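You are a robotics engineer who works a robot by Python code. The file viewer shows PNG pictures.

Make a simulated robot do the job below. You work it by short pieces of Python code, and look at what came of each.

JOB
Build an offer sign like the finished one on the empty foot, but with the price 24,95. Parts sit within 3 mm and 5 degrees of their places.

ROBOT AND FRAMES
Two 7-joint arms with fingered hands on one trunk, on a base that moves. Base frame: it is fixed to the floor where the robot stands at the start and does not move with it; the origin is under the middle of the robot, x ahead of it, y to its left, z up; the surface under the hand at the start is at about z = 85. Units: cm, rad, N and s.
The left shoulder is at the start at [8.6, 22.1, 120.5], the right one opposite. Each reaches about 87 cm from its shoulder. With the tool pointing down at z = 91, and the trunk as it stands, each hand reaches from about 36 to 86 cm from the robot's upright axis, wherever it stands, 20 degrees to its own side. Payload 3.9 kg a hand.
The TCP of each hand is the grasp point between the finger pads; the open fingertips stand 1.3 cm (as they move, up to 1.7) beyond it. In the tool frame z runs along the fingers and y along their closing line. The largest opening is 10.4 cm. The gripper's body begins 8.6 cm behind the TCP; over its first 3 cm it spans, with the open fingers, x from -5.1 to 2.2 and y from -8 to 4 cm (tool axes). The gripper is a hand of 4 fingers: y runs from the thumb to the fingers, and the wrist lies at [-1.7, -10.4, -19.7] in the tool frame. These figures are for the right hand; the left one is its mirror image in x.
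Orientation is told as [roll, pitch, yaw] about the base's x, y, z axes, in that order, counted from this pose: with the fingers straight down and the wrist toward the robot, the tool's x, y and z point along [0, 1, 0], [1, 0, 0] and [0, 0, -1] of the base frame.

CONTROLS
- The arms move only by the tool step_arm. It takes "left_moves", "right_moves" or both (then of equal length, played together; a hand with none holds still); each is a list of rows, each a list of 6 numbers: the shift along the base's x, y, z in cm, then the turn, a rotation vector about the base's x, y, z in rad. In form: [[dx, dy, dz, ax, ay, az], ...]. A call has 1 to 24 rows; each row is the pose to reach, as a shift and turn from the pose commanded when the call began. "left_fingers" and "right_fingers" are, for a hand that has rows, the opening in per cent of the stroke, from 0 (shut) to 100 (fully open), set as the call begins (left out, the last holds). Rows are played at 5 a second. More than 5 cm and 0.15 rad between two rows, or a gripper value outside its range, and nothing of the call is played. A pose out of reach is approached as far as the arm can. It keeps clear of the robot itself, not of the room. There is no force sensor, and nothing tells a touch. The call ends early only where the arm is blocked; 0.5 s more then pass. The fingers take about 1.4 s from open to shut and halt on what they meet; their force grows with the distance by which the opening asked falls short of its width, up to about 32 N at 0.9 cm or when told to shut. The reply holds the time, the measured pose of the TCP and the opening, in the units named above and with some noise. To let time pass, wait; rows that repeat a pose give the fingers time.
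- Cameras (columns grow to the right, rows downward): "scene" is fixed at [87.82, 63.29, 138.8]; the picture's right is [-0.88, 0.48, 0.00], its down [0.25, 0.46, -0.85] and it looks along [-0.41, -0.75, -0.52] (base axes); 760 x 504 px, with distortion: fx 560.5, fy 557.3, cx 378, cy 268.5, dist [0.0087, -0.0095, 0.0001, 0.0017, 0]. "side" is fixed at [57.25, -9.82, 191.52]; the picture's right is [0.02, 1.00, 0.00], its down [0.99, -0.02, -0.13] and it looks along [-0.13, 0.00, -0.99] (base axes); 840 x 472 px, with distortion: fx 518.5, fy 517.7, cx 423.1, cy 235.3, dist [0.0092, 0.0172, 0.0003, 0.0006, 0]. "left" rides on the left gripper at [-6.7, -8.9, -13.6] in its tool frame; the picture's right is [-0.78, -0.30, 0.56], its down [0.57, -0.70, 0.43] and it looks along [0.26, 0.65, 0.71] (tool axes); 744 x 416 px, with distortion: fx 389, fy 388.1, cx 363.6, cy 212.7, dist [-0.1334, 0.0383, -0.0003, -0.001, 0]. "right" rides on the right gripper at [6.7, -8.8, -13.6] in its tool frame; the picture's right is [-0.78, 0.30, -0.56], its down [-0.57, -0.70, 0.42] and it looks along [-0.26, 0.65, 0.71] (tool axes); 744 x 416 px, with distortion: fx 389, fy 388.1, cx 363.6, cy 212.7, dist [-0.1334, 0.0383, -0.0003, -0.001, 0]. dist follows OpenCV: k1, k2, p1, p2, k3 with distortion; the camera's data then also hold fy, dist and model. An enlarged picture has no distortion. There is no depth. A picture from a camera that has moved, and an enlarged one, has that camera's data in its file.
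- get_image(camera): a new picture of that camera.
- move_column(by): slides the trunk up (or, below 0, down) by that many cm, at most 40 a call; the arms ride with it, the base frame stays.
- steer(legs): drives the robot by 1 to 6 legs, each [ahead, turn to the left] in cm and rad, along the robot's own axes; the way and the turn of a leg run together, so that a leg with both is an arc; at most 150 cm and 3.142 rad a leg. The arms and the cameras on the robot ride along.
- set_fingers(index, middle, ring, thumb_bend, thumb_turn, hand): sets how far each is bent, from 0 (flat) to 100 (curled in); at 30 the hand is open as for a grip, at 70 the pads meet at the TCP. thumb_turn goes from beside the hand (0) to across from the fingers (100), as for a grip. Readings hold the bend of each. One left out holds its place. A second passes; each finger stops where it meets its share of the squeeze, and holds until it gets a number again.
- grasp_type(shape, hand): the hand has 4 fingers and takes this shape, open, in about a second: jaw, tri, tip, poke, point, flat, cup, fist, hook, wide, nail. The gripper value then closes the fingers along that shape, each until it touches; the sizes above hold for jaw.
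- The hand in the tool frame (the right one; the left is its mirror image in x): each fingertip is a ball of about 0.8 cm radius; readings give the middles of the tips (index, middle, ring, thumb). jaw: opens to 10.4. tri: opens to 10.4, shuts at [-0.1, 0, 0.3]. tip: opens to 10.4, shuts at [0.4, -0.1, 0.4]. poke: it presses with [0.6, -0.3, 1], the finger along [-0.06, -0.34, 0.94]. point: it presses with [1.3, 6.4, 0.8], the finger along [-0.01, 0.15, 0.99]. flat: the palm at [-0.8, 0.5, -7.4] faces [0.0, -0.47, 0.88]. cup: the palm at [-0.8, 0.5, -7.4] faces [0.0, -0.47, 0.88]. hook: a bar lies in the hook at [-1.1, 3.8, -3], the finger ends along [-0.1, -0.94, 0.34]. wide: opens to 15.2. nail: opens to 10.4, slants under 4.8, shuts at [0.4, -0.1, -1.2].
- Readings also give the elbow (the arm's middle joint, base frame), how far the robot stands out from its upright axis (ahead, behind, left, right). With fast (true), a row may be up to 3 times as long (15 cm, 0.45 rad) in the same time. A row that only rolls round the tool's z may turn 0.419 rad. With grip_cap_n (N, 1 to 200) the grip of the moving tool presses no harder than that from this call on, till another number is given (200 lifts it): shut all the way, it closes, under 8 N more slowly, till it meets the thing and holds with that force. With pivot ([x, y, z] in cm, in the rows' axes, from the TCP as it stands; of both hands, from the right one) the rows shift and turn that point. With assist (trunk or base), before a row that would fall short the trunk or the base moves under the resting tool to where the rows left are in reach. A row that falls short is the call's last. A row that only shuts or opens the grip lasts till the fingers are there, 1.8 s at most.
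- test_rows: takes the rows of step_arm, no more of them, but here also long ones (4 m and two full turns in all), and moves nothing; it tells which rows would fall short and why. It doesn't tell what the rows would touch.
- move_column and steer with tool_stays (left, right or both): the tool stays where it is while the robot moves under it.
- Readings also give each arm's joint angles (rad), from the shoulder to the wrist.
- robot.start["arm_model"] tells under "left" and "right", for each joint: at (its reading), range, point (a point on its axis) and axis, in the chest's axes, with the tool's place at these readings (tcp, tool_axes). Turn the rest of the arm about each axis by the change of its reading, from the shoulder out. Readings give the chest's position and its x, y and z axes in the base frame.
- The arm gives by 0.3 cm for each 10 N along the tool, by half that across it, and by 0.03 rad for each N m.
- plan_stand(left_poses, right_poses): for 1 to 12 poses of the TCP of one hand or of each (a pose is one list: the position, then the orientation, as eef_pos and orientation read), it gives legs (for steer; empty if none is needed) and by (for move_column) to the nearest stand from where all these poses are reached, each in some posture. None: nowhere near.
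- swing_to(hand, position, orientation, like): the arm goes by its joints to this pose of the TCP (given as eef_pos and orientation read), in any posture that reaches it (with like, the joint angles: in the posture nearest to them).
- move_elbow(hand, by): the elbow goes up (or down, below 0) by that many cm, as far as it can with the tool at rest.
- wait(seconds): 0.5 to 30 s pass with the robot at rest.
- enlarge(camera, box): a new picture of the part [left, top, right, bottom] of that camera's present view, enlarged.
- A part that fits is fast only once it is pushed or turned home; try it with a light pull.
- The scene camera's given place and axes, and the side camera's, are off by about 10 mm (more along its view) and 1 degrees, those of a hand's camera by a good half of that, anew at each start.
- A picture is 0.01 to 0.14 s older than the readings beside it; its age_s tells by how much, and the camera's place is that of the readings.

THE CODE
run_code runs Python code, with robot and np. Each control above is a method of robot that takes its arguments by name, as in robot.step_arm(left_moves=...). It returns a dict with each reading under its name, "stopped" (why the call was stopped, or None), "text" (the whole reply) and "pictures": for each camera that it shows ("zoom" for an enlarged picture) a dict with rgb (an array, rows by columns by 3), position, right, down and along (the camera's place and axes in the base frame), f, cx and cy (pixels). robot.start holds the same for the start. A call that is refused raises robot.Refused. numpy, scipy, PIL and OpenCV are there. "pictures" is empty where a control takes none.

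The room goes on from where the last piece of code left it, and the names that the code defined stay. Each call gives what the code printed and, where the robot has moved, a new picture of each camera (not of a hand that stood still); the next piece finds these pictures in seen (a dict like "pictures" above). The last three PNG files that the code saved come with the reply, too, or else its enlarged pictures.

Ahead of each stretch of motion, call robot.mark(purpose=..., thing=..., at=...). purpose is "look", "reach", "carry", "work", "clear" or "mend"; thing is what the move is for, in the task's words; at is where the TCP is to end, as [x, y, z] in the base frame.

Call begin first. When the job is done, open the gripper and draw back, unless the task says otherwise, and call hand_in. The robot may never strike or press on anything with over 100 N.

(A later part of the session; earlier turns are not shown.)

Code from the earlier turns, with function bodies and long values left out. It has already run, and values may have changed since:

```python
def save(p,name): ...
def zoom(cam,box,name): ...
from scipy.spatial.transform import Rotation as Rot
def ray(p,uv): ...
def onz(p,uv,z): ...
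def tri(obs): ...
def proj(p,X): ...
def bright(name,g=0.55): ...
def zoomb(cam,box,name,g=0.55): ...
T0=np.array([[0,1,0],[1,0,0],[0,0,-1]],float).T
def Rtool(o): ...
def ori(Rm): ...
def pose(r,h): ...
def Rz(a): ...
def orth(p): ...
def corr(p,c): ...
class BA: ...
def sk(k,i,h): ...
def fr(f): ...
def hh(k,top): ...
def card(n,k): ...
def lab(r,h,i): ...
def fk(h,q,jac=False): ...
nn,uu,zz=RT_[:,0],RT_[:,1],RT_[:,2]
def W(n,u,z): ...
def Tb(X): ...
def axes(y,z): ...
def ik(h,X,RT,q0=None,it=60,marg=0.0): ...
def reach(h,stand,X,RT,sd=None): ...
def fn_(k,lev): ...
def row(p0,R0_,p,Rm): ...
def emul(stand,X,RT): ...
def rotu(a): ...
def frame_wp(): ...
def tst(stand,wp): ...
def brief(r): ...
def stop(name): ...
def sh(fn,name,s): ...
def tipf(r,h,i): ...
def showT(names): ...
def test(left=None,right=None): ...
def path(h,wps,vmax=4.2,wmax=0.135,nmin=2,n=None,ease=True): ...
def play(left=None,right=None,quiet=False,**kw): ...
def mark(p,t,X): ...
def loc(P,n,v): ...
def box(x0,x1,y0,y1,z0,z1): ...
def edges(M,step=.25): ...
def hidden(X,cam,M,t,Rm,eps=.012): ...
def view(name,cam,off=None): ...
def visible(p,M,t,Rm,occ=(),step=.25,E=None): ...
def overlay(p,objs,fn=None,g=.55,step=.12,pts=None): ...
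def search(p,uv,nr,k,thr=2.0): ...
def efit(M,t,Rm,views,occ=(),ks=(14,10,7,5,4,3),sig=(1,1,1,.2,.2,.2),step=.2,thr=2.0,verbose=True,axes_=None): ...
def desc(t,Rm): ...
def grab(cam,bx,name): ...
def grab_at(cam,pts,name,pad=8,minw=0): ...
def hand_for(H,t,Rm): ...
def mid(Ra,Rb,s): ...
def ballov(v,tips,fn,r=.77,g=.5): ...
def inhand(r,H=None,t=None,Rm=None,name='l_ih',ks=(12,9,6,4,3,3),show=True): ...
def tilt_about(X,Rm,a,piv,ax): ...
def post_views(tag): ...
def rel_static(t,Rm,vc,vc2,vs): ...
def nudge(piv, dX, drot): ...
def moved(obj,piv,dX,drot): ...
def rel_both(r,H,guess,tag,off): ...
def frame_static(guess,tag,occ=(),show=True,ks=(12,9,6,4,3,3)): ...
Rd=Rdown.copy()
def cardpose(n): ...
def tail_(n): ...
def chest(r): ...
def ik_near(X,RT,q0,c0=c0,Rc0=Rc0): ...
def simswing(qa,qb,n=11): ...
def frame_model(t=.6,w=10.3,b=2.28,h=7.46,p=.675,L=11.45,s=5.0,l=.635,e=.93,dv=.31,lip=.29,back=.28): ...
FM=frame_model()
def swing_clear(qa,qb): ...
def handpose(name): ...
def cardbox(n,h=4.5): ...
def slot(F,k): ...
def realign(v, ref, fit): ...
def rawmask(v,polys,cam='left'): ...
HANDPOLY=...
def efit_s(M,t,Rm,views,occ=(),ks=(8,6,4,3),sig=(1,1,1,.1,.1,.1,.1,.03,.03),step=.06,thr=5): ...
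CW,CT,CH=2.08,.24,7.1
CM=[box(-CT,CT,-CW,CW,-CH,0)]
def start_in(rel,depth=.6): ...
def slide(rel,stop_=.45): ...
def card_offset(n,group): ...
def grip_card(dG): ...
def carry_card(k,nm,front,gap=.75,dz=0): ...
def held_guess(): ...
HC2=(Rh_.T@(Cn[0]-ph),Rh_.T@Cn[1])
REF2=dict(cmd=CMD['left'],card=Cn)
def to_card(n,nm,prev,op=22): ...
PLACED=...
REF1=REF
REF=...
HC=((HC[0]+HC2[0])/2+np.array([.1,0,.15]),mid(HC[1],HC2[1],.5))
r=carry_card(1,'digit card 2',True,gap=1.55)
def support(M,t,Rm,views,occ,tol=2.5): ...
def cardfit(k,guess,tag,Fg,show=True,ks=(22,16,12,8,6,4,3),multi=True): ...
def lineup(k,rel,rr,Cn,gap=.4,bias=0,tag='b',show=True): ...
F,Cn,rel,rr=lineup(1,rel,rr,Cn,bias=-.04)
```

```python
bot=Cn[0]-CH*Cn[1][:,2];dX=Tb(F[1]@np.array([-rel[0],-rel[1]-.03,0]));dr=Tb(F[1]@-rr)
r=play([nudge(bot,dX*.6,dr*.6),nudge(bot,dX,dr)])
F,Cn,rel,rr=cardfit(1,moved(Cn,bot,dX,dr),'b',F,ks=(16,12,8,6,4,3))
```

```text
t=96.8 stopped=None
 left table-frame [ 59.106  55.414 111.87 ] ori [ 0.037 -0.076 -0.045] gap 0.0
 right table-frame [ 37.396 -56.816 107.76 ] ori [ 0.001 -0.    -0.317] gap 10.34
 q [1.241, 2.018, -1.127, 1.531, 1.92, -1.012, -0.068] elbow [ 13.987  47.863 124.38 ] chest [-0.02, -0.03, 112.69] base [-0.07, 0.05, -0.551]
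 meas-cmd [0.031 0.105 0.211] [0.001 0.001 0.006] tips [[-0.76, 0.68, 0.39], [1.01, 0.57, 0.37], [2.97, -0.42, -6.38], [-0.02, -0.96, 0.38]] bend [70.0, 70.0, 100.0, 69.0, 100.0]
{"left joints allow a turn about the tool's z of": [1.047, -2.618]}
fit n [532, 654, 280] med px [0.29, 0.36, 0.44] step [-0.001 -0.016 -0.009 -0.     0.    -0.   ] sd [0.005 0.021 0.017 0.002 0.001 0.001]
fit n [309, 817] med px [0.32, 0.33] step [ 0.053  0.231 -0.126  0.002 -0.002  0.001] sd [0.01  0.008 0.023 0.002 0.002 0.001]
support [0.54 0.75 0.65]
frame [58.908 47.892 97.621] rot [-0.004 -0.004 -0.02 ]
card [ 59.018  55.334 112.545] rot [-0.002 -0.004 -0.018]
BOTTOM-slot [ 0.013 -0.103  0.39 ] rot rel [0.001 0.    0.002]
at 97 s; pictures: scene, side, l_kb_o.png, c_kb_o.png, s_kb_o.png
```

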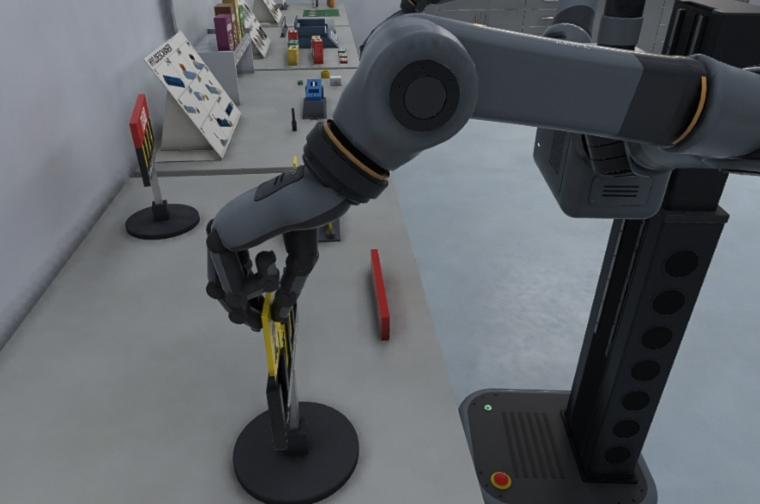

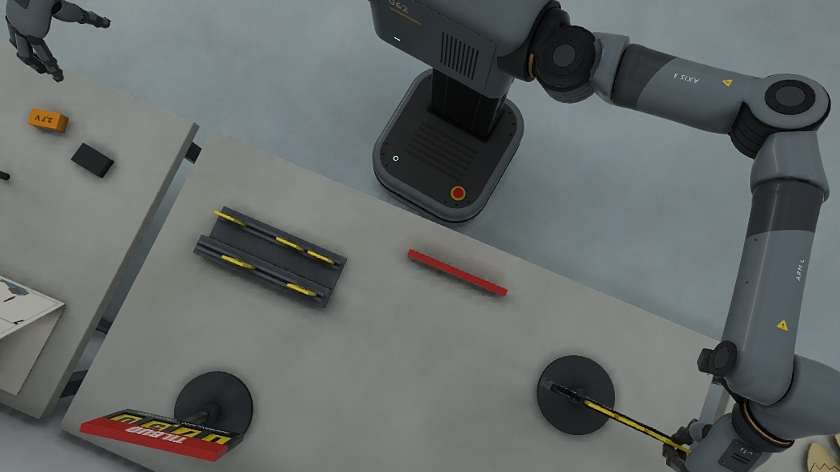

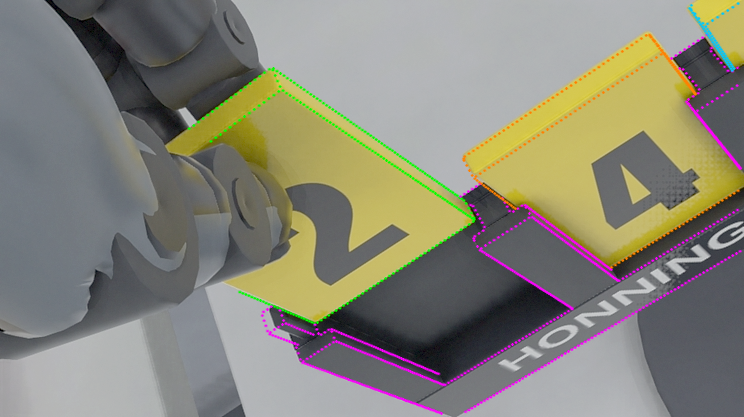

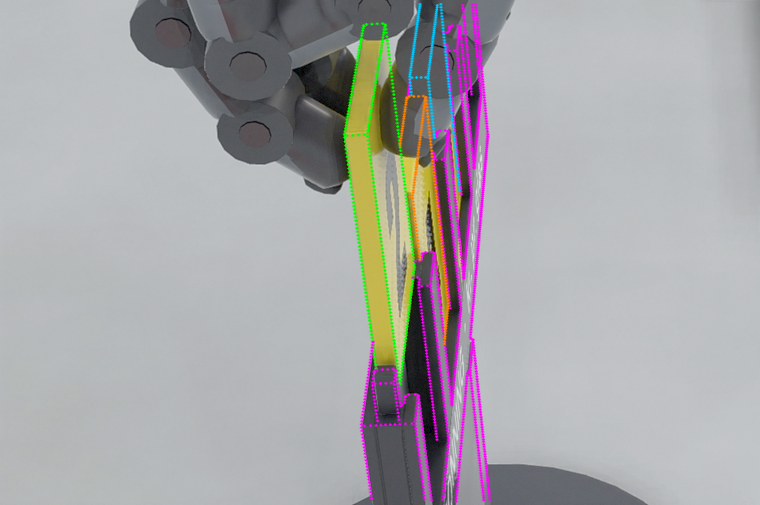

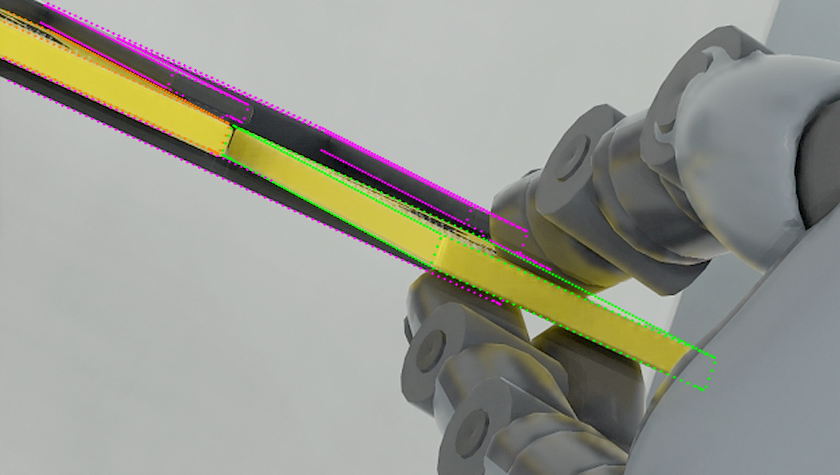

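```python
r,d=start_in(rel+np.array([0,.03,0]),depth=.45)
F,Cn,rel,rr=cardfit(1,(Cn[0]+d,Cn[1]),'c',F,ks=(14,10,8,6,4,3))
```

```text
t=97.9 stopped=None
 left table-frame [ 59.094  55.66  110.85 ] ori [ 0.033 -0.073 -0.046] gap 0.0
 right table-frame [ 37.405 -56.812 107.76 ] ori [ 0.001 -0.    -0.317] gap 10.34
 q [1.227, 2.023, -1.141, 1.539, 1.93, -0.986, -0.075] elbow [ 13.558  47.768 124.3  ] chest [0.0, -0.03, 112.69] base [-0.07, 0.05, -0.551]
 meas-cmd [0.03  0.279 0.032] [-0.002  0.004  0.005] tips [[-0.76, 0.68, 0.39], [1.01, 0.57, 0.37], [2.97, -0.42, -6.38], [-0.02, -0.96, 0.38]] bend [70.0, 70.0, 100.0, 69.0, 100.0]
{"left joints allow a turn about the tool's z of": [1.047, -2.618]}
fit n [483, 619, 279] med px [0.33, 0.37, 0.43] step [-0.    -0.008 -0.007 -0.    -0.    -0.   ] sd [0.005 0.021 0.017 0.002 0.001 0.001]
fit n [320, 854] med px [0.35, 0.34] step [ 0.061  0.166 -0.205  0.002 -0.004  0.001] sd [0.01  0.007 0.022 0.001 0.002 0.001]
support [0.59 0.74 0.64]
frame [58.908 47.884 97.614] rot [-0.004 -0.004 -0.021]
card [ 59.035  55.468 111.644] rot [-0.006 -0.003 -0.018]
BOTTOM-slot [ 0.023  0.017 -0.501] rot rel [-0.002  0.001  0.002]
at 98 s; pictures: scene, left, side, l_kc_o.png, c_kc_o.png, s_kc_o.png
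```

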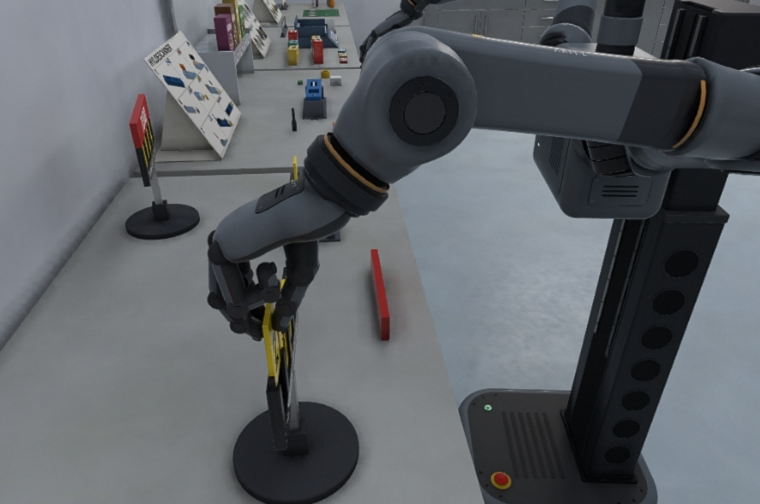

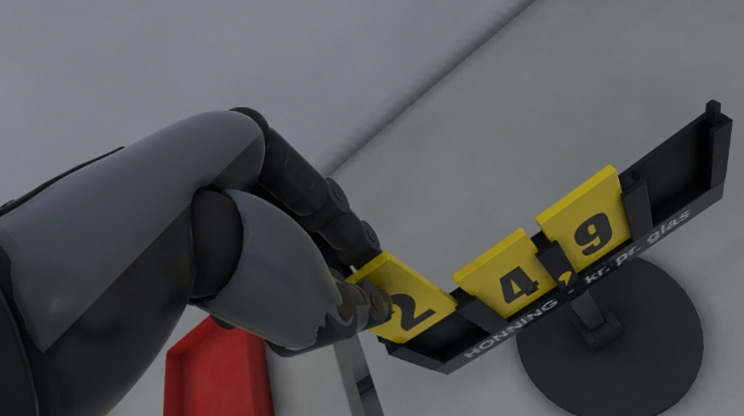

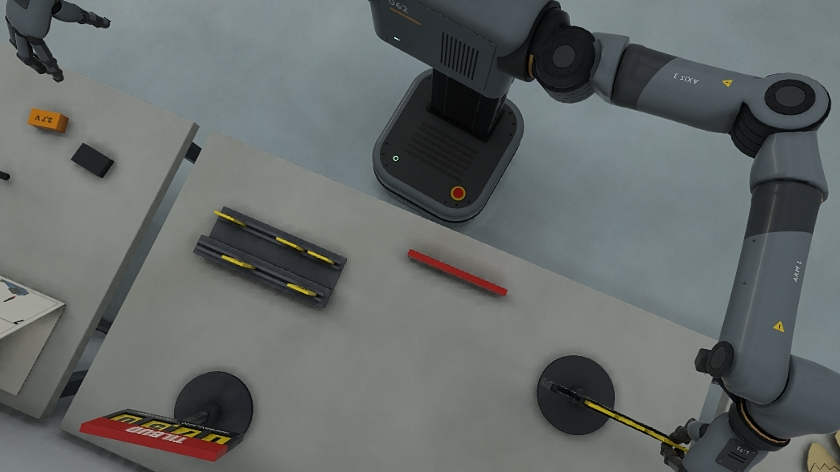

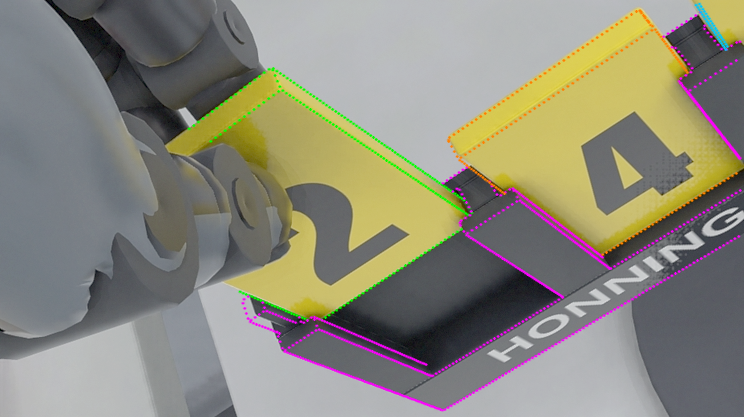

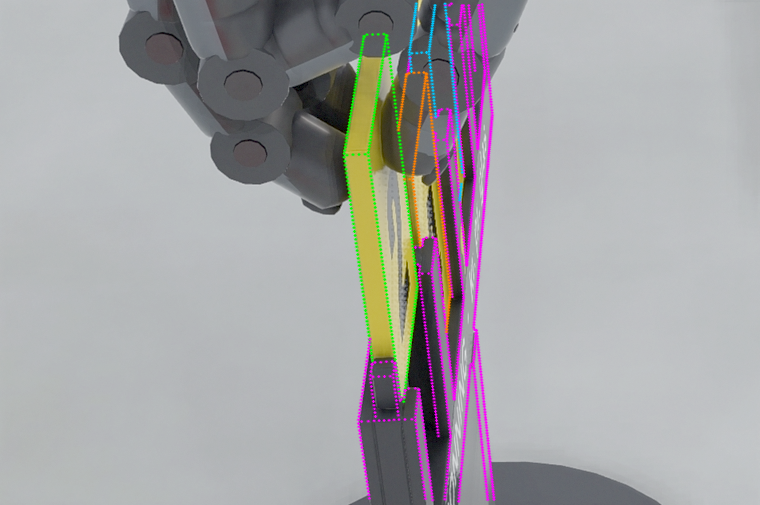

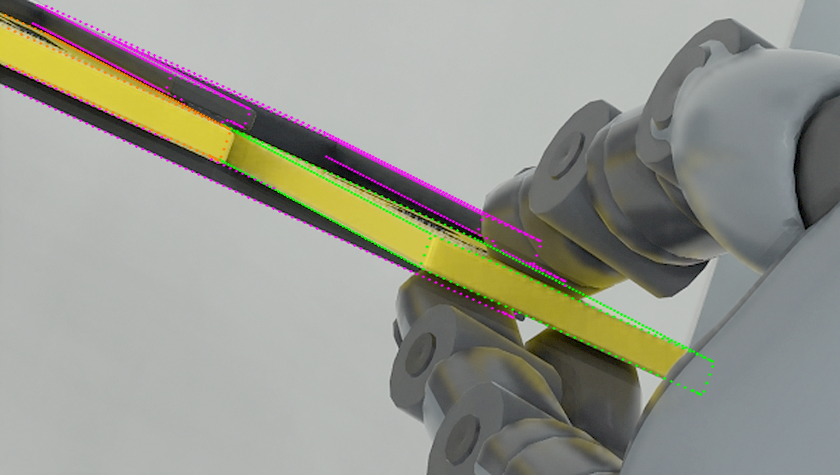

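```python
ph,Rh_=handpose('l_kc');HC3=(Rh_.T@(Cn[0]-ph),Rh_.T@Cn[1]);print(HC3[0],Rot.from_matrix(T0@HC3[1]).as_rotvec())
r=slide(rel,stop_=.55)
Rpick=Rz(-.075)@rotu(-.055)@Rd
OFF=np.array([.15,0,0])
r=to_card('f0','digit card 5','digit card 2');R32=r
if r: 
    dG=card_offset('f0',['f0','f1','f3','b0']);print(Tb(dG))
    PLACED=[(slot(F,k)+F[1][:,2]*(CH-5.18),F[1]) for k in (3,2,1)]
    F=frame_static((F[0]+W(0,.1,.06),F[1]),'c',occ=[(CM,)+p for p in PLACED])
```

```text
[-0.16  -0.062 -0.881] [-0.042  0.072  0.028]
t=99.3 stopped=None
 left table-frame [ 59.116  55.44  106.69 ] ori [ 0.037 -0.076 -0.047] gap 0.0
 right table-frame [ 37.396 -56.816 107.76 ] ori [ 0.001 -0.    -0.317] gap 10.34
 q [1.168, 2.047, -1.199, 1.609, 1.941, -0.859, -0.065] elbow [ 13.369  47.726 124.23 ] chest [-0.02, -0.02, 112.69] base [-0.07, 0.05, -0.551]
 meas-cmd [0.059 0.091 0.   ] [0.001 0.001 0.004] tips [[-0.76, 0.68, 0.39], [1.01, 0.57, 0.37], [2.97, -0.42, -6.38], [-0.02, -0.96, 0.38]] bend [70.0, 70.0, 100.0, 69.0, 100.0]
{"left joints allow a turn about the tool's z of": [1.222, -2.793]}
{"left joints allow a turn about the tool's z of": [1.222, -2.793]}
19 every row is in reach every row is in reach
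t=105.1 stopped=None
 left table-frame [53.812 -8.087 95.2  ] ori [ 0.004 -0.055 -0.072] gap 2.06
 right table-frame [ 37.404 -56.834 107.75 ] ori [ 0.001 -0.    -0.317] gap 10.34
 q [1.367, 0.798, -1.314, 2.108, 0.792, -1.557, 1.662] elbow [ 39.516  29.225 112.53 ] chest [-0.02, -0.05, 112.65] base [-0.07, 0.05, -0.551]
 meas-cmd [-0.247  0.168  0.033] [ 0.006 -0.     0.003] tips [[-0.73, 2.03, 0.49], [1.08, 1.96, 0.39], [3.08, -0.7, -5.33], [0.01, -2.06, 0.33]] bend [60.0, 61.0, 95.0, 62.0, 100.0]
{"left joints allow a turn about the tool's z of": [4.363, -1.571]}
fit n [440] med px [0.38] step [-0.093  0.047 -0.027 -0.002  0.001  0.005] sd [0.03  0.013 0.043 0.003 0.003 0.002]
hand by cam [53.853 -7.958 95.093] card [53.816 -8.209 92.54 ] [53.909 -8.256 92.567] card top in hand [-0.264 -0.163  2.548]
[ 0.125 -0.209 -3.246]
fit n [829, 662, 938] med px [0.39, 0.4, 0.45] step [ 0.005  0.075 -0.034 -0.009 -0.001  0.006] sd [0.005 0.03  0.026 0.003 0.001 0.   ]
frame [58.913 48.059 97.64 ] rot [-0.013 -0.005 -0.015] top centre [ 58.876  48.157 105.099]
at 105 s; pictures: scene, left, side, l_c1_o.png, c_ftc_o.png, s_fc_o.png
```

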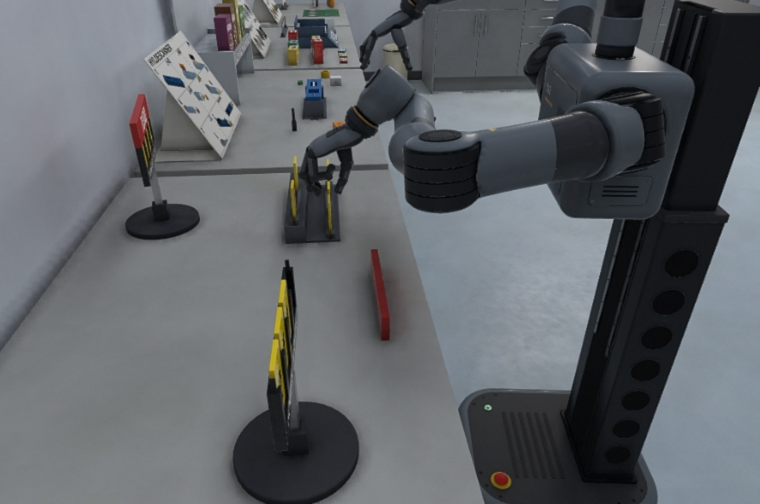

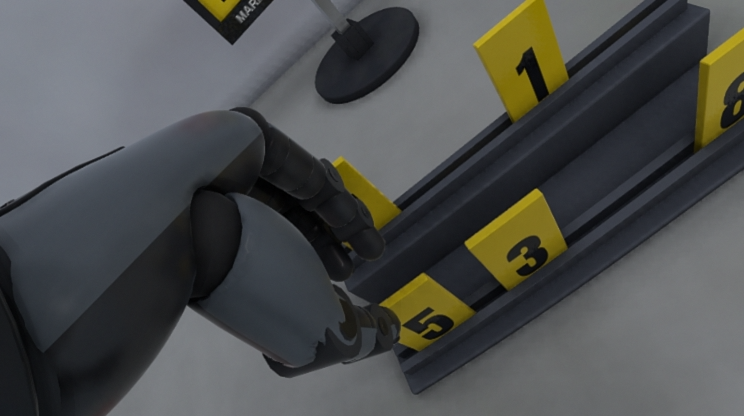

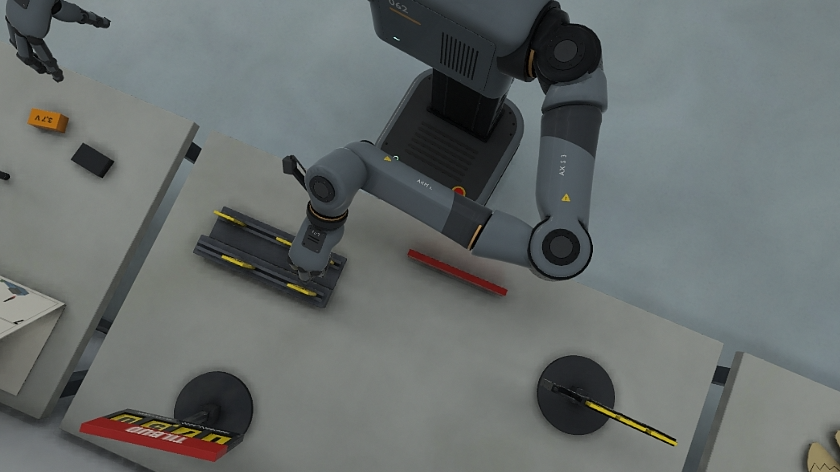

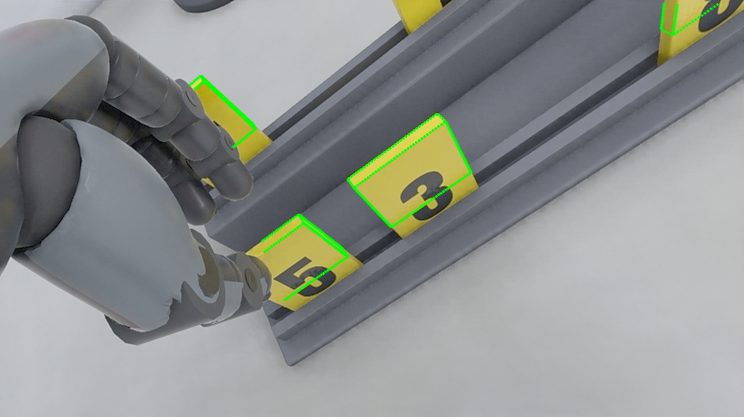

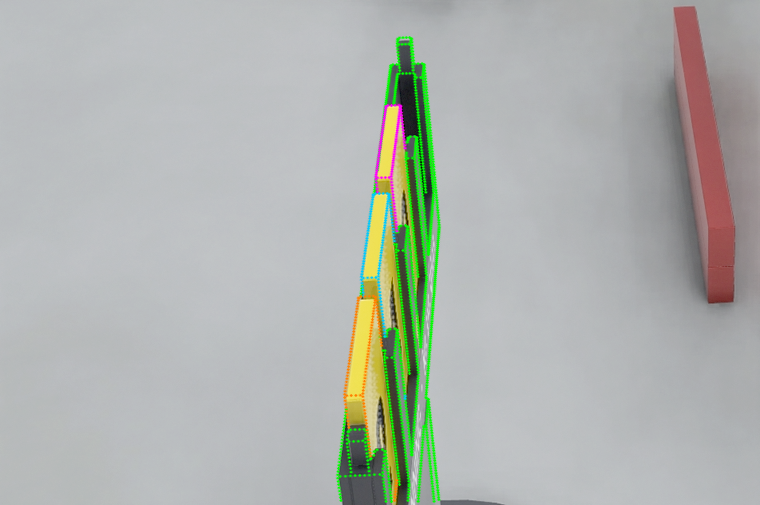

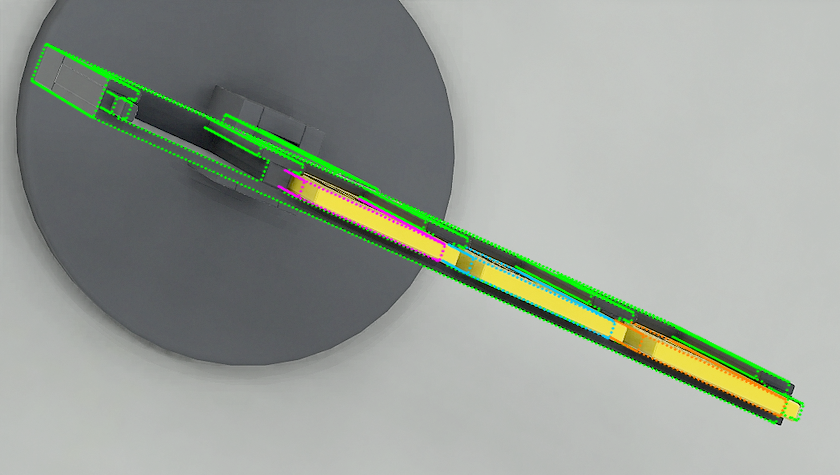

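```python
PLACED=[(slot(F,k)+F[1][:,2]*(CH-5.18),F[1]) for k in (3,2,1)]
REF=dict(cmd=(REF['cmd'][0]+W(.05,-.12,0),Rz(.015)@rotu(-.015)@REF['cmd'][1]),card=(np.zeros(3),None))
HC=(np.array([-.15,-.08,-.9]),mid(HC[1],HC3[1],.35))
r=grip_card(W(.08,-.17,-3.2))
r=carry_card(4,'digit card 5',True,gap=1.7);R33=r
if r: F,Cn,rel,rr=cardfit(4,held_guess(),'a',F)
```

```text
{"left joints allow a turn about the tool's z of": [4.363, -1.396]}
t=107.9 stopped=None
 left table-frame [53.867 -8.282 91.87 ] ori [ 0.002 -0.055 -0.07 ] gap 0.13
 right table-frame [ 37.395 -56.838 107.75 ] ori [ 0.003 -0.    -0.317] gap 10.34
 q [1.339, 0.778, -1.375, 2.082, 0.73, -1.513, 1.691] elbow [ 39.145  29.244 111.78 ] chest [0.03, -0.01, 112.42] base [-0.07, 0.05, -0.551]
 meas-cmd [-0.272  0.144 -0.097] [ 0.004 -0.     0.005] tips [[-0.77, 0.56, 0.35], [1.04, 0.65, 0.28], [2.94, -0.77, -5.87], [0.02, -1.06, 0.28]] bend [70.0, 71.0, 98.0, 68.0, 100.0]
{"left joints allow a turn about the tool's z of": [4.363, -1.396]}
18 every row is in reach every row is in reach
[[ 58.783  23.091 113.102]
 [ 58.863  27.434 114.031]
 [ 58.904  31.844 114.55 ]
 [ 58.908  36.286 114.586]
 [ 58.908  39.395 114.512]
 [ 58.908  40.564 113.963]
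 [ 58.908  40.564 113.363]
 [ 58.908  40.564 113.063]]
t=111.8 stopped=None
 left table-frame [ 58.898  40.684 113.08 ] ori [ 0.01  -0.064 -0.102] gap 0.13
 right table-frame [ 37.396 -56.816 107.76 ] ori [ 0.001 -0.    -0.317] gap 10.34
 q [1.141, 2.044, -0.911, 1.906, 1.796, -1.025, 0.316] elbow [ 13.226  47.387 124.98 ] chest [0.04, -0.1, 112.64] base [-0.07, 0.05, -0.551]
 meas-cmd [-0.01   0.119  0.017] [0.004 0.    0.005] tips [[-0.77, 0.56, 0.35], [1.1, 0.6, 0.31], [3.04, -0.47, -6.39], [0.1, -1.02, 0.28]] bend [70.0, 71.0, 100.0, 68.0, 100.0]
{"left joints allow a turn about the tool's z of": [1.745, -1.571]}
fit n [188, 748, 323] med px [0.3, 0.35, 0.67] step [-0.007 -0.013 -0.001  0.001  0.001  0.001] sd [0.005 0.018 0.016 0.002 0.001 0.   ]
fit n [288, 606] med px [0.46, 0.34] step [-0.069  0.065 -0.111  0.002 -0.005  0.001] sd [0.018 0.017 0.058 0.002 0.002 0.002]
support [0.47 0.77 0.6 ]
frame [58.906 48.046 97.639] rot [-0.012 -0.004 -0.014]
card [ 58.867  40.779 113.901] rot [ 0.004 -0.003 -0.097]
BOTTOM-slot [0.118 0.151 1.615] rot rel [ 0.016  0.002 -0.083]
at 112 s; pictures: scene, left, side, l_ka_o.png, c_ka_o.png, s_ka_o.png
```

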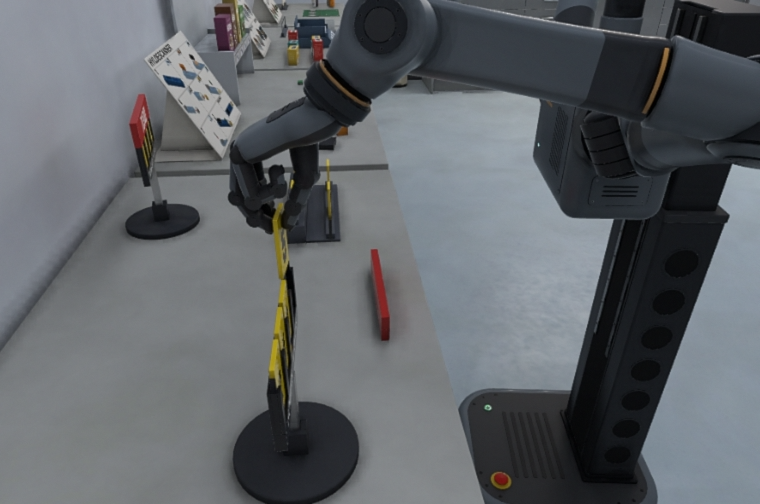

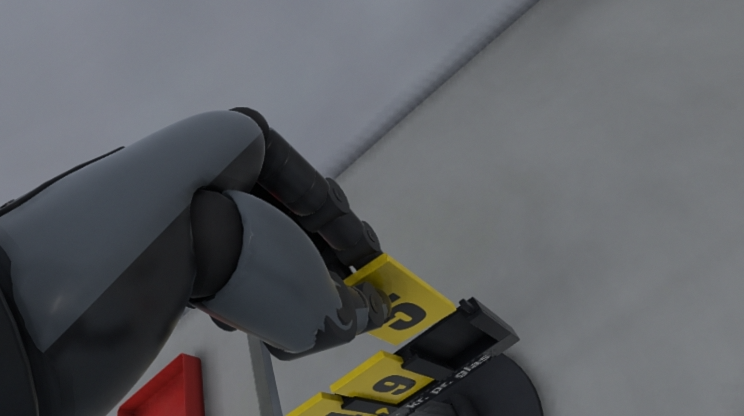

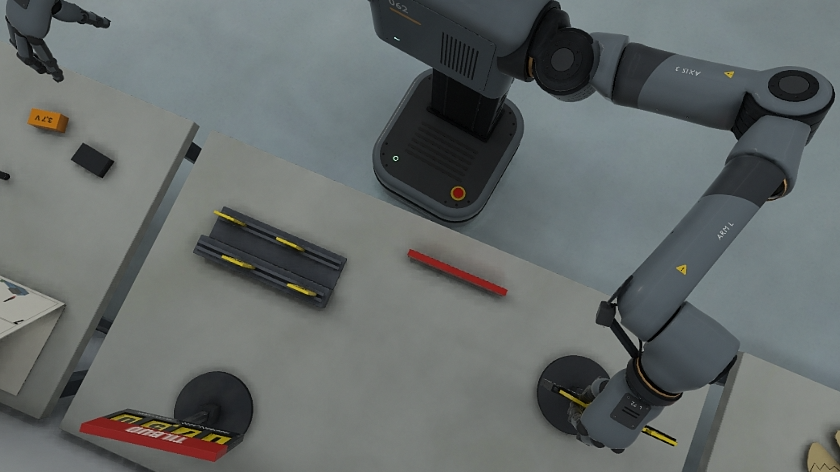

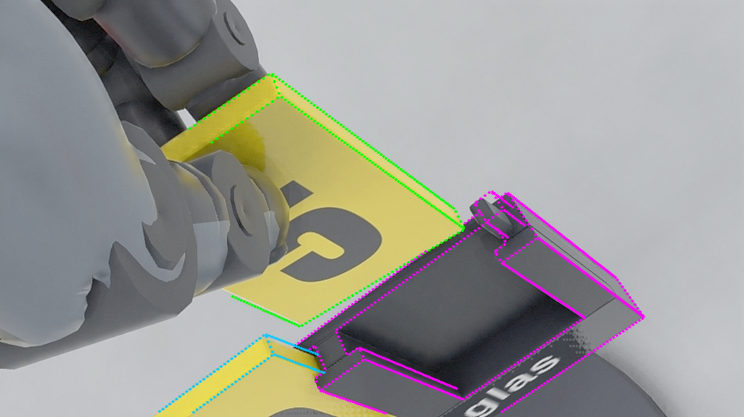

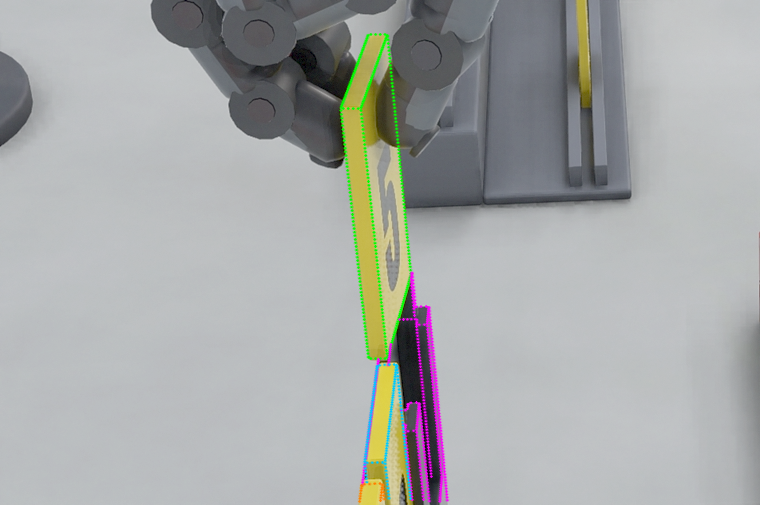

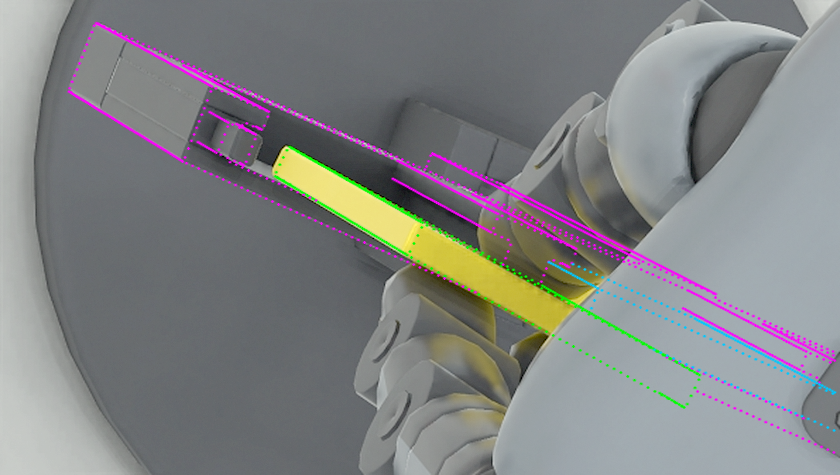

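```python
F,Cn,rel,rr=lineup(4,rel,rr,Cn,bias=.1)
```

```text
t=112.7 stopped=None
 left table-frame [ 58.838  40.865 111.84 ] ori [-0.002 -0.069 -0.02 ] gap 0.13
 right table-frame [ 37.405 -56.812 107.76 ] ori [ 0.001 -0.    -0.317] gap 10.34
 q [1.114, 2.066, -0.925, 1.95, 1.74, -0.986, 0.433] elbow [ 12.488  47.175 125.2  ] chest [0.05, -0.1, 112.64] base [-0.07, 0.05, -0.551]
 meas-cmd [ 0.031  0.262 -0.011] [ 0.006 -0.004  0.003] tips [[-0.77, 0.56, 0.35], [1.1, 0.6, 0.31], [3.04, -0.47, -6.39], [0.1, -1.02, 0.28]] bend [70.0, 71.0, 100.0, 68.0, 100.0]
{"left joints allow a turn about the tool's z of": [1.745, -1.571]}
fit n [166, 725, 310] med px [0.28, 0.35, 0.59] step [ 0.002 -0.005  0.001 -0.    -0.001 -0.   ] sd [0.005 0.018 0.016 0.002 0.001 0.   ]
fit n [262, 634] med px [0.55, 0.37] step [ 0.025  0.052 -0.007  0.002 -0.003 -0.   ] sd [0.017 0.019 0.053 0.003 0.002 0.002]
support [0.6  0.79 0.57]
frame [58.909 48.041 97.64 ] rot [-0.012 -0.005 -0.014]
card [ 58.79   40.922 112.743] rot [-0.015 -0.005 -0.018]
BOTTOM-slot [0.053 0.176 0.456] rot rel [-0.003 -0.    -0.004]
at 113 s; pictures: scene, left, side, l_kb_o.png, c_kb_o.png, s_kb_o.png
```

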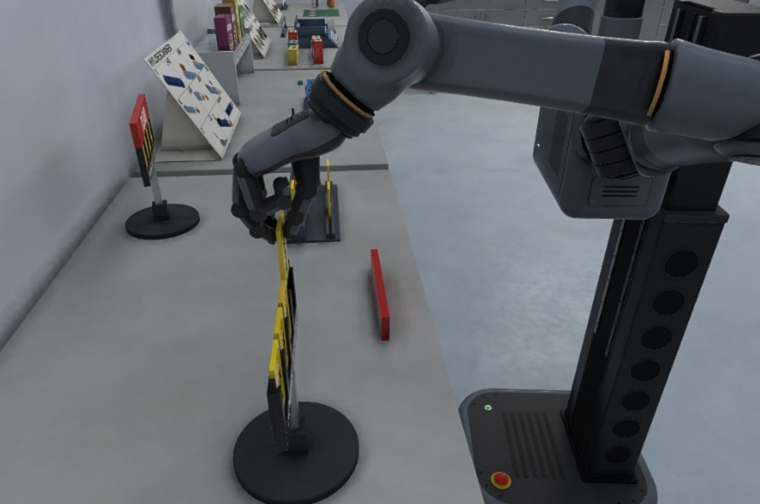

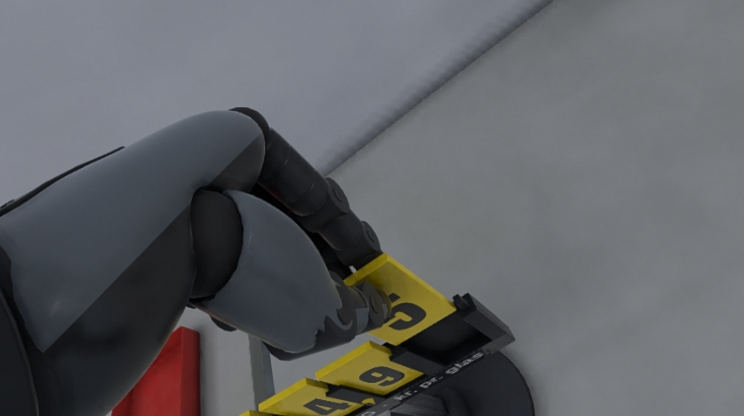

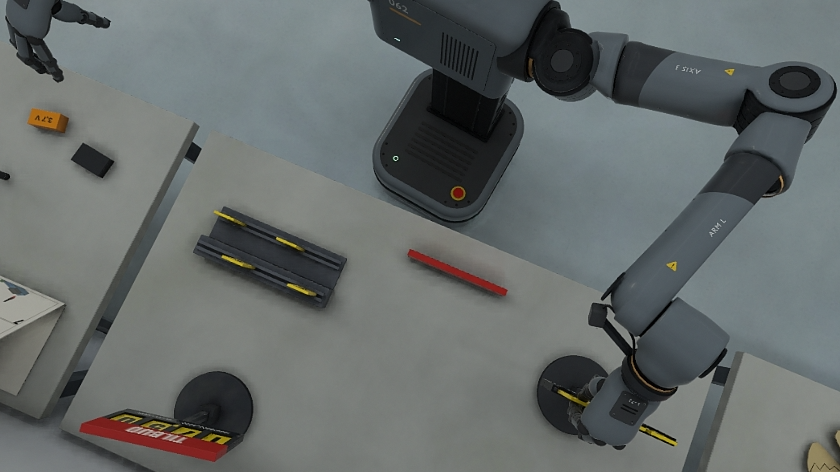

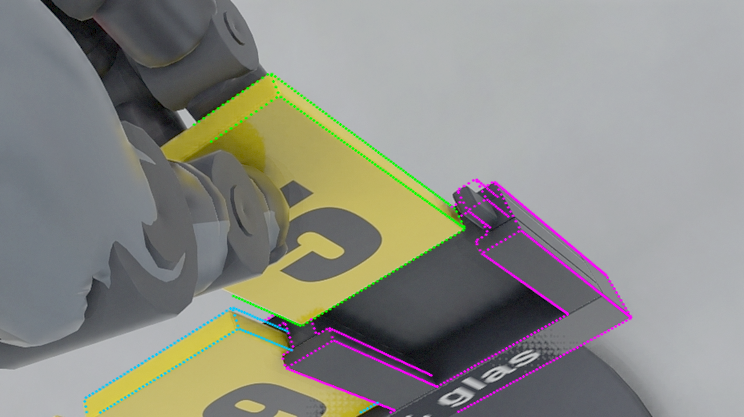

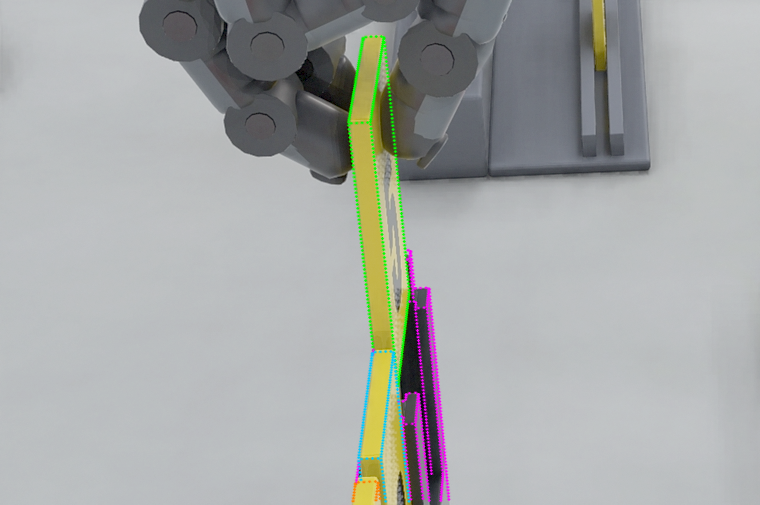

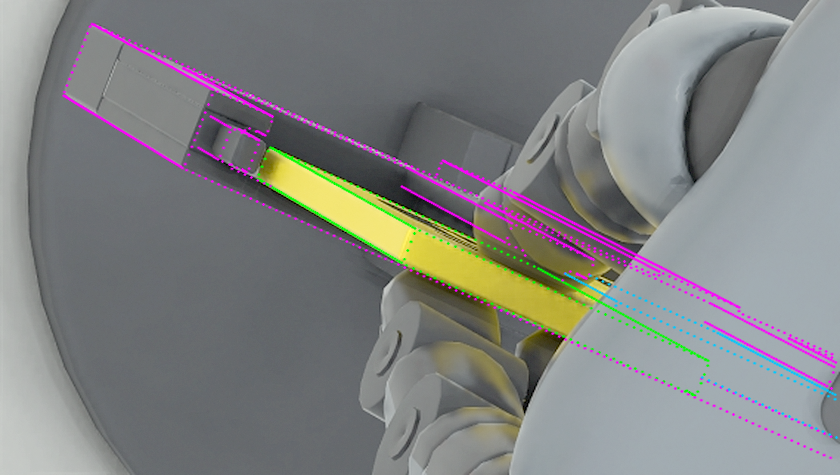

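```python
r,d=start_in(rel+np.array([0,-.01,0]),depth=.45)
F,Cn,rel,rr=cardfit(4,(Cn[0]+d,Cn[1]),'c',F,ks=(14,10,8,6,4,3))
```

```text
t=114.0 stopped=None
 left table-frame [ 58.737  40.457 110.93 ] ori [-0.002 -0.069 -0.02 ] gap 0.01
 right table-frame [ 37.396 -56.816 107.76 ] ori [ 0.001 -0.    -0.317] gap 10.34
 q [1.1, 2.075, -0.935, 1.976, 1.726, -0.955, 0.454] elbow [ 12.296  47.429 125.   ] chest [0.03, -0.1, 112.64] base [-0.07, 0.05, -0.551]
 meas-cmd [-0.015  0.019 -0.017] [ 0.006 -0.004  0.003] tips [[-0.77, 0.56, 0.35], [1.1, 0.6, 0.31], [3.03, -0.35, -6.35], [0.03, -1.09, 0.25]] bend [70.0, 71.0, 100.0, 69.0, 100.0]
{"left joints allow a turn about the tool's z of": [1.92, -1.571]}
fit n [162, 718, 285] med px [0.53, 0.43, 0.79] step [-0.002 -0.048  0.004  0.003 -0.002  0.001] sd [0.005 0.02  0.018 0.002 0.001 0.001]
fit n [267, 643] med px [0.73, 0.4] step [ 0.073  0.04  -0.091  0.005 -0.001 -0.001] sd [0.017 0.02  0.051 0.003 0.002 0.002]
support [0.61 0.79 0.55]
frame [58.906 47.993 97.643] rot [-0.009 -0.006 -0.013]
card [ 58.633  40.647 111.729] rot [-0.02  -0.017  0.012]
BOTTOM-slot [-0.007 -0.05  -0.539] rot rel [-0.011 -0.011  0.025]
at 114 s; pictures: scene, left, side, l_kc_o.png, c_kc_o.png, s_kc_o.png
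```

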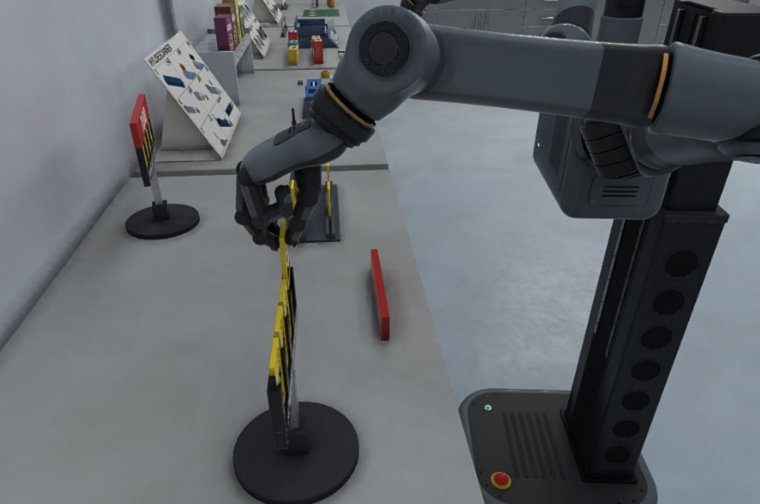

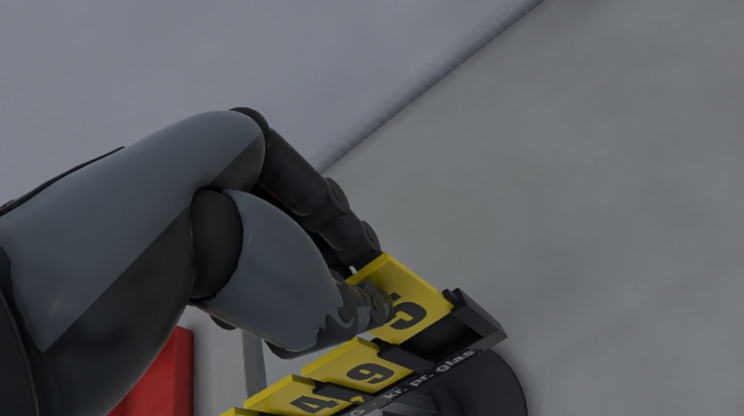

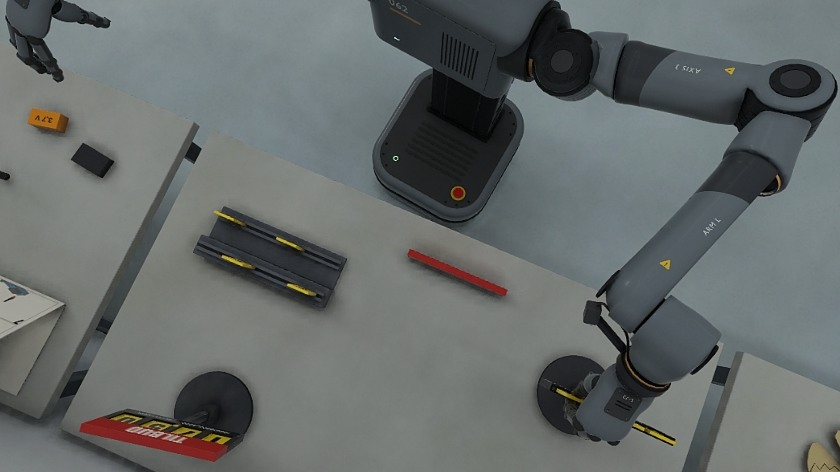

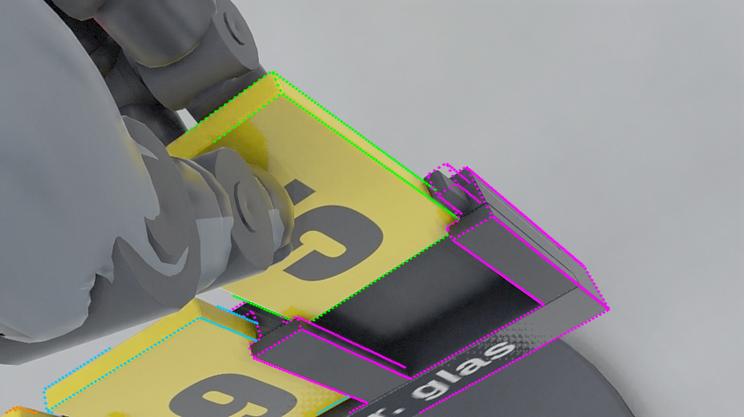

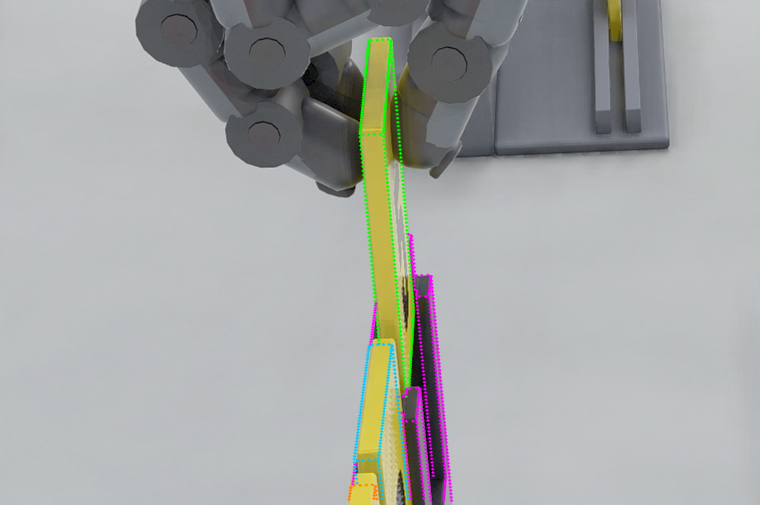

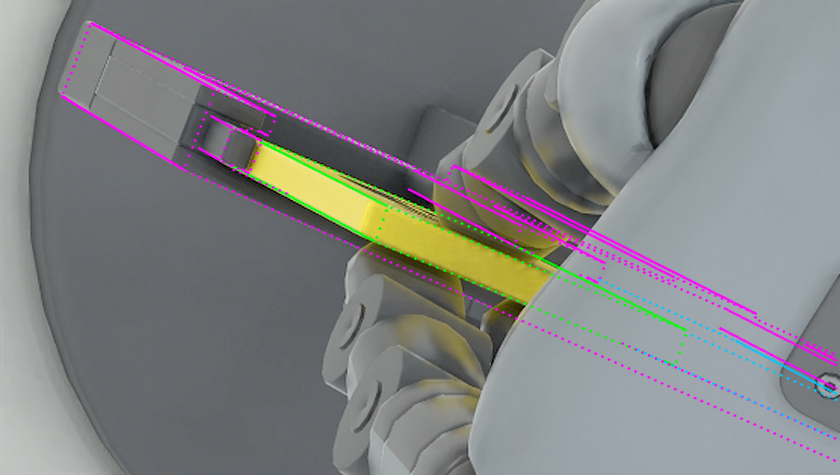

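```python
Fg=(F[0]+W(0,-.07,0),Rot.from_rotvec(nn*.007).as_matrix()@F[1]);PLACED=[(slot(Fg,k)+Fg[1][:,2]*(CH-5.18),Fg[1]) for k in (3,2,1)]
F,Cn,rel,rr=cardfit(4,(Cn[0]+W(0,-.08,0),Cn[1]),'c',Fg,ks=(14,10,8,6,4,3))
```

```text
fit n [186, 784, 294] med px [0.31, 0.39, 0.65] step [ 0.002 -0.006 -0.002  0.001  0.001 -0.001] sd [0.005 0.018 0.016 0.002 0.001 0.   ]
fit n [260, 647] med px [0.66, 0.39] step [ 0.075  0.128 -0.086 -0.    -0.003  0.001] sd [0.016 0.019 0.05  0.003 0.002 0.002]
support [0.61 0.79 0.56]
frame [58.908 47.917 97.641] rot [-0.001 -0.005 -0.014]
card [ 58.639  40.485 111.696] rot [-0.014 -0.017  0.008]
BOTTOM-slot [-0.006 -0.045 -0.514] rot rel [-0.013 -0.011  0.023]
at 114 s; pictures: l_kc_o.png, c_kc_o.png, s_kc_o.png
```

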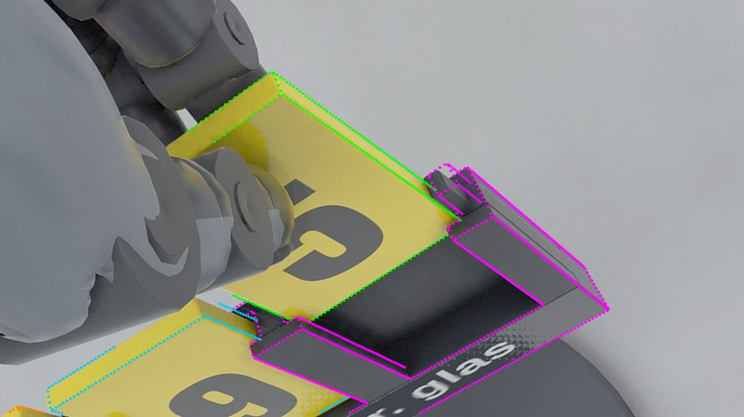

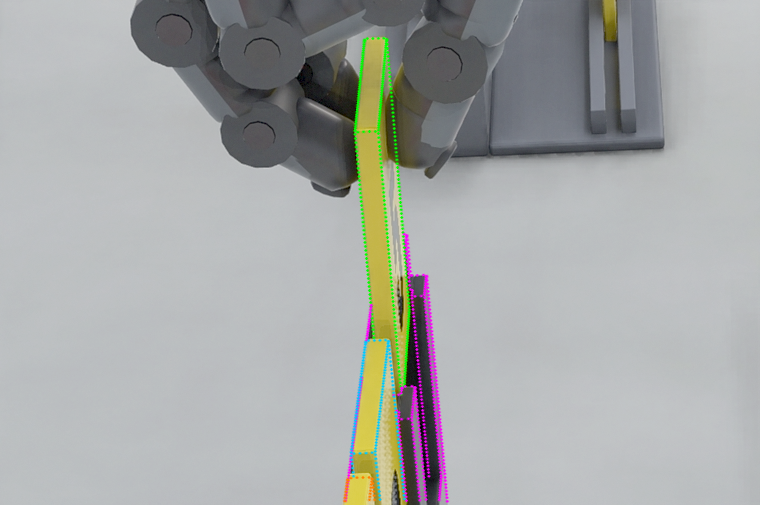

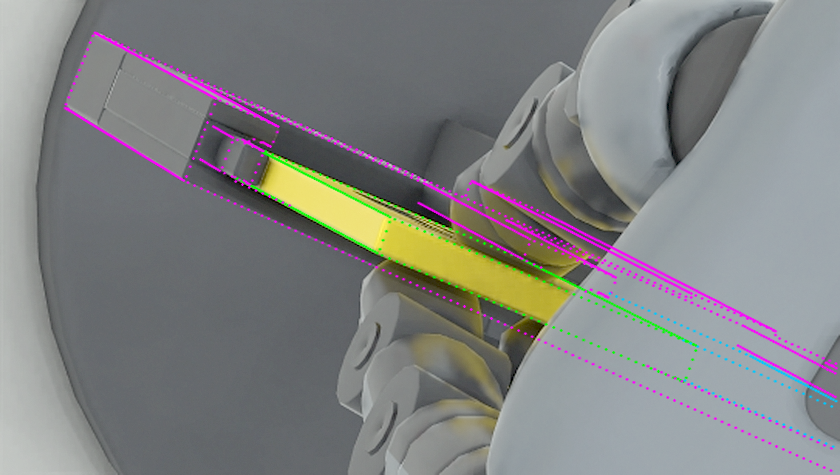

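```python
bot=Cn[0]-CH*Cn[1][:,2];D=5.18+rel[2]-.5;dr=Tb(F[1]@-rr)
r=play([nudge(bot,Tb(F[1]@np.array([-rel[0]*min(1,2*f),-rel[1]*min(1,2*f),-D*f])),dr*min(1,3*f)) for f in (.15,.42,.7,.9,1)]);R34=r
zoomb('scene',[360,290,405,345],'c_hd1',0.9);zoomb('side',[400,243,445,275],'s_hd1',0.8);zoomb('side',[472,272,515,302],'s_hd2',0.8)
```

```text
t=115.3 stopped=None
 left table-frame [ 58.79  40.46 106.89] ori [ 0.006 -0.056 -0.044] gap 0.0
 right table-frame [ 37.405 -56.812 107.76 ] ori [ 0.001 -0.    -0.317] gap 10.34
 q [1.044, 2.079, -0.988, 2.014, 1.688, -0.857, 0.454] elbow [ 12.368  47.658 125.   ] chest [0.04, -0.09, 112.64] base [-0.07, 0.05, -0.551]
 meas-cmd [-0.062  0.067  0.109] [ 0.001 -0.002  0.002] tips [[-0.77, 0.56, 0.35], [1.1, 0.6, 0.31], [3.03, -0.35, -6.35], [-0.04, -1.02, 0.24]] bend [70.0, 71.0, 100.0, 69.0, 100.0]
{"left joints allow a turn about the tool's z of": [1.92, -2.967]}
at 115 s; pictures: scene, left, side, c_hd1_b.png, s_hd1_b.png, s_hd2_b.png
```

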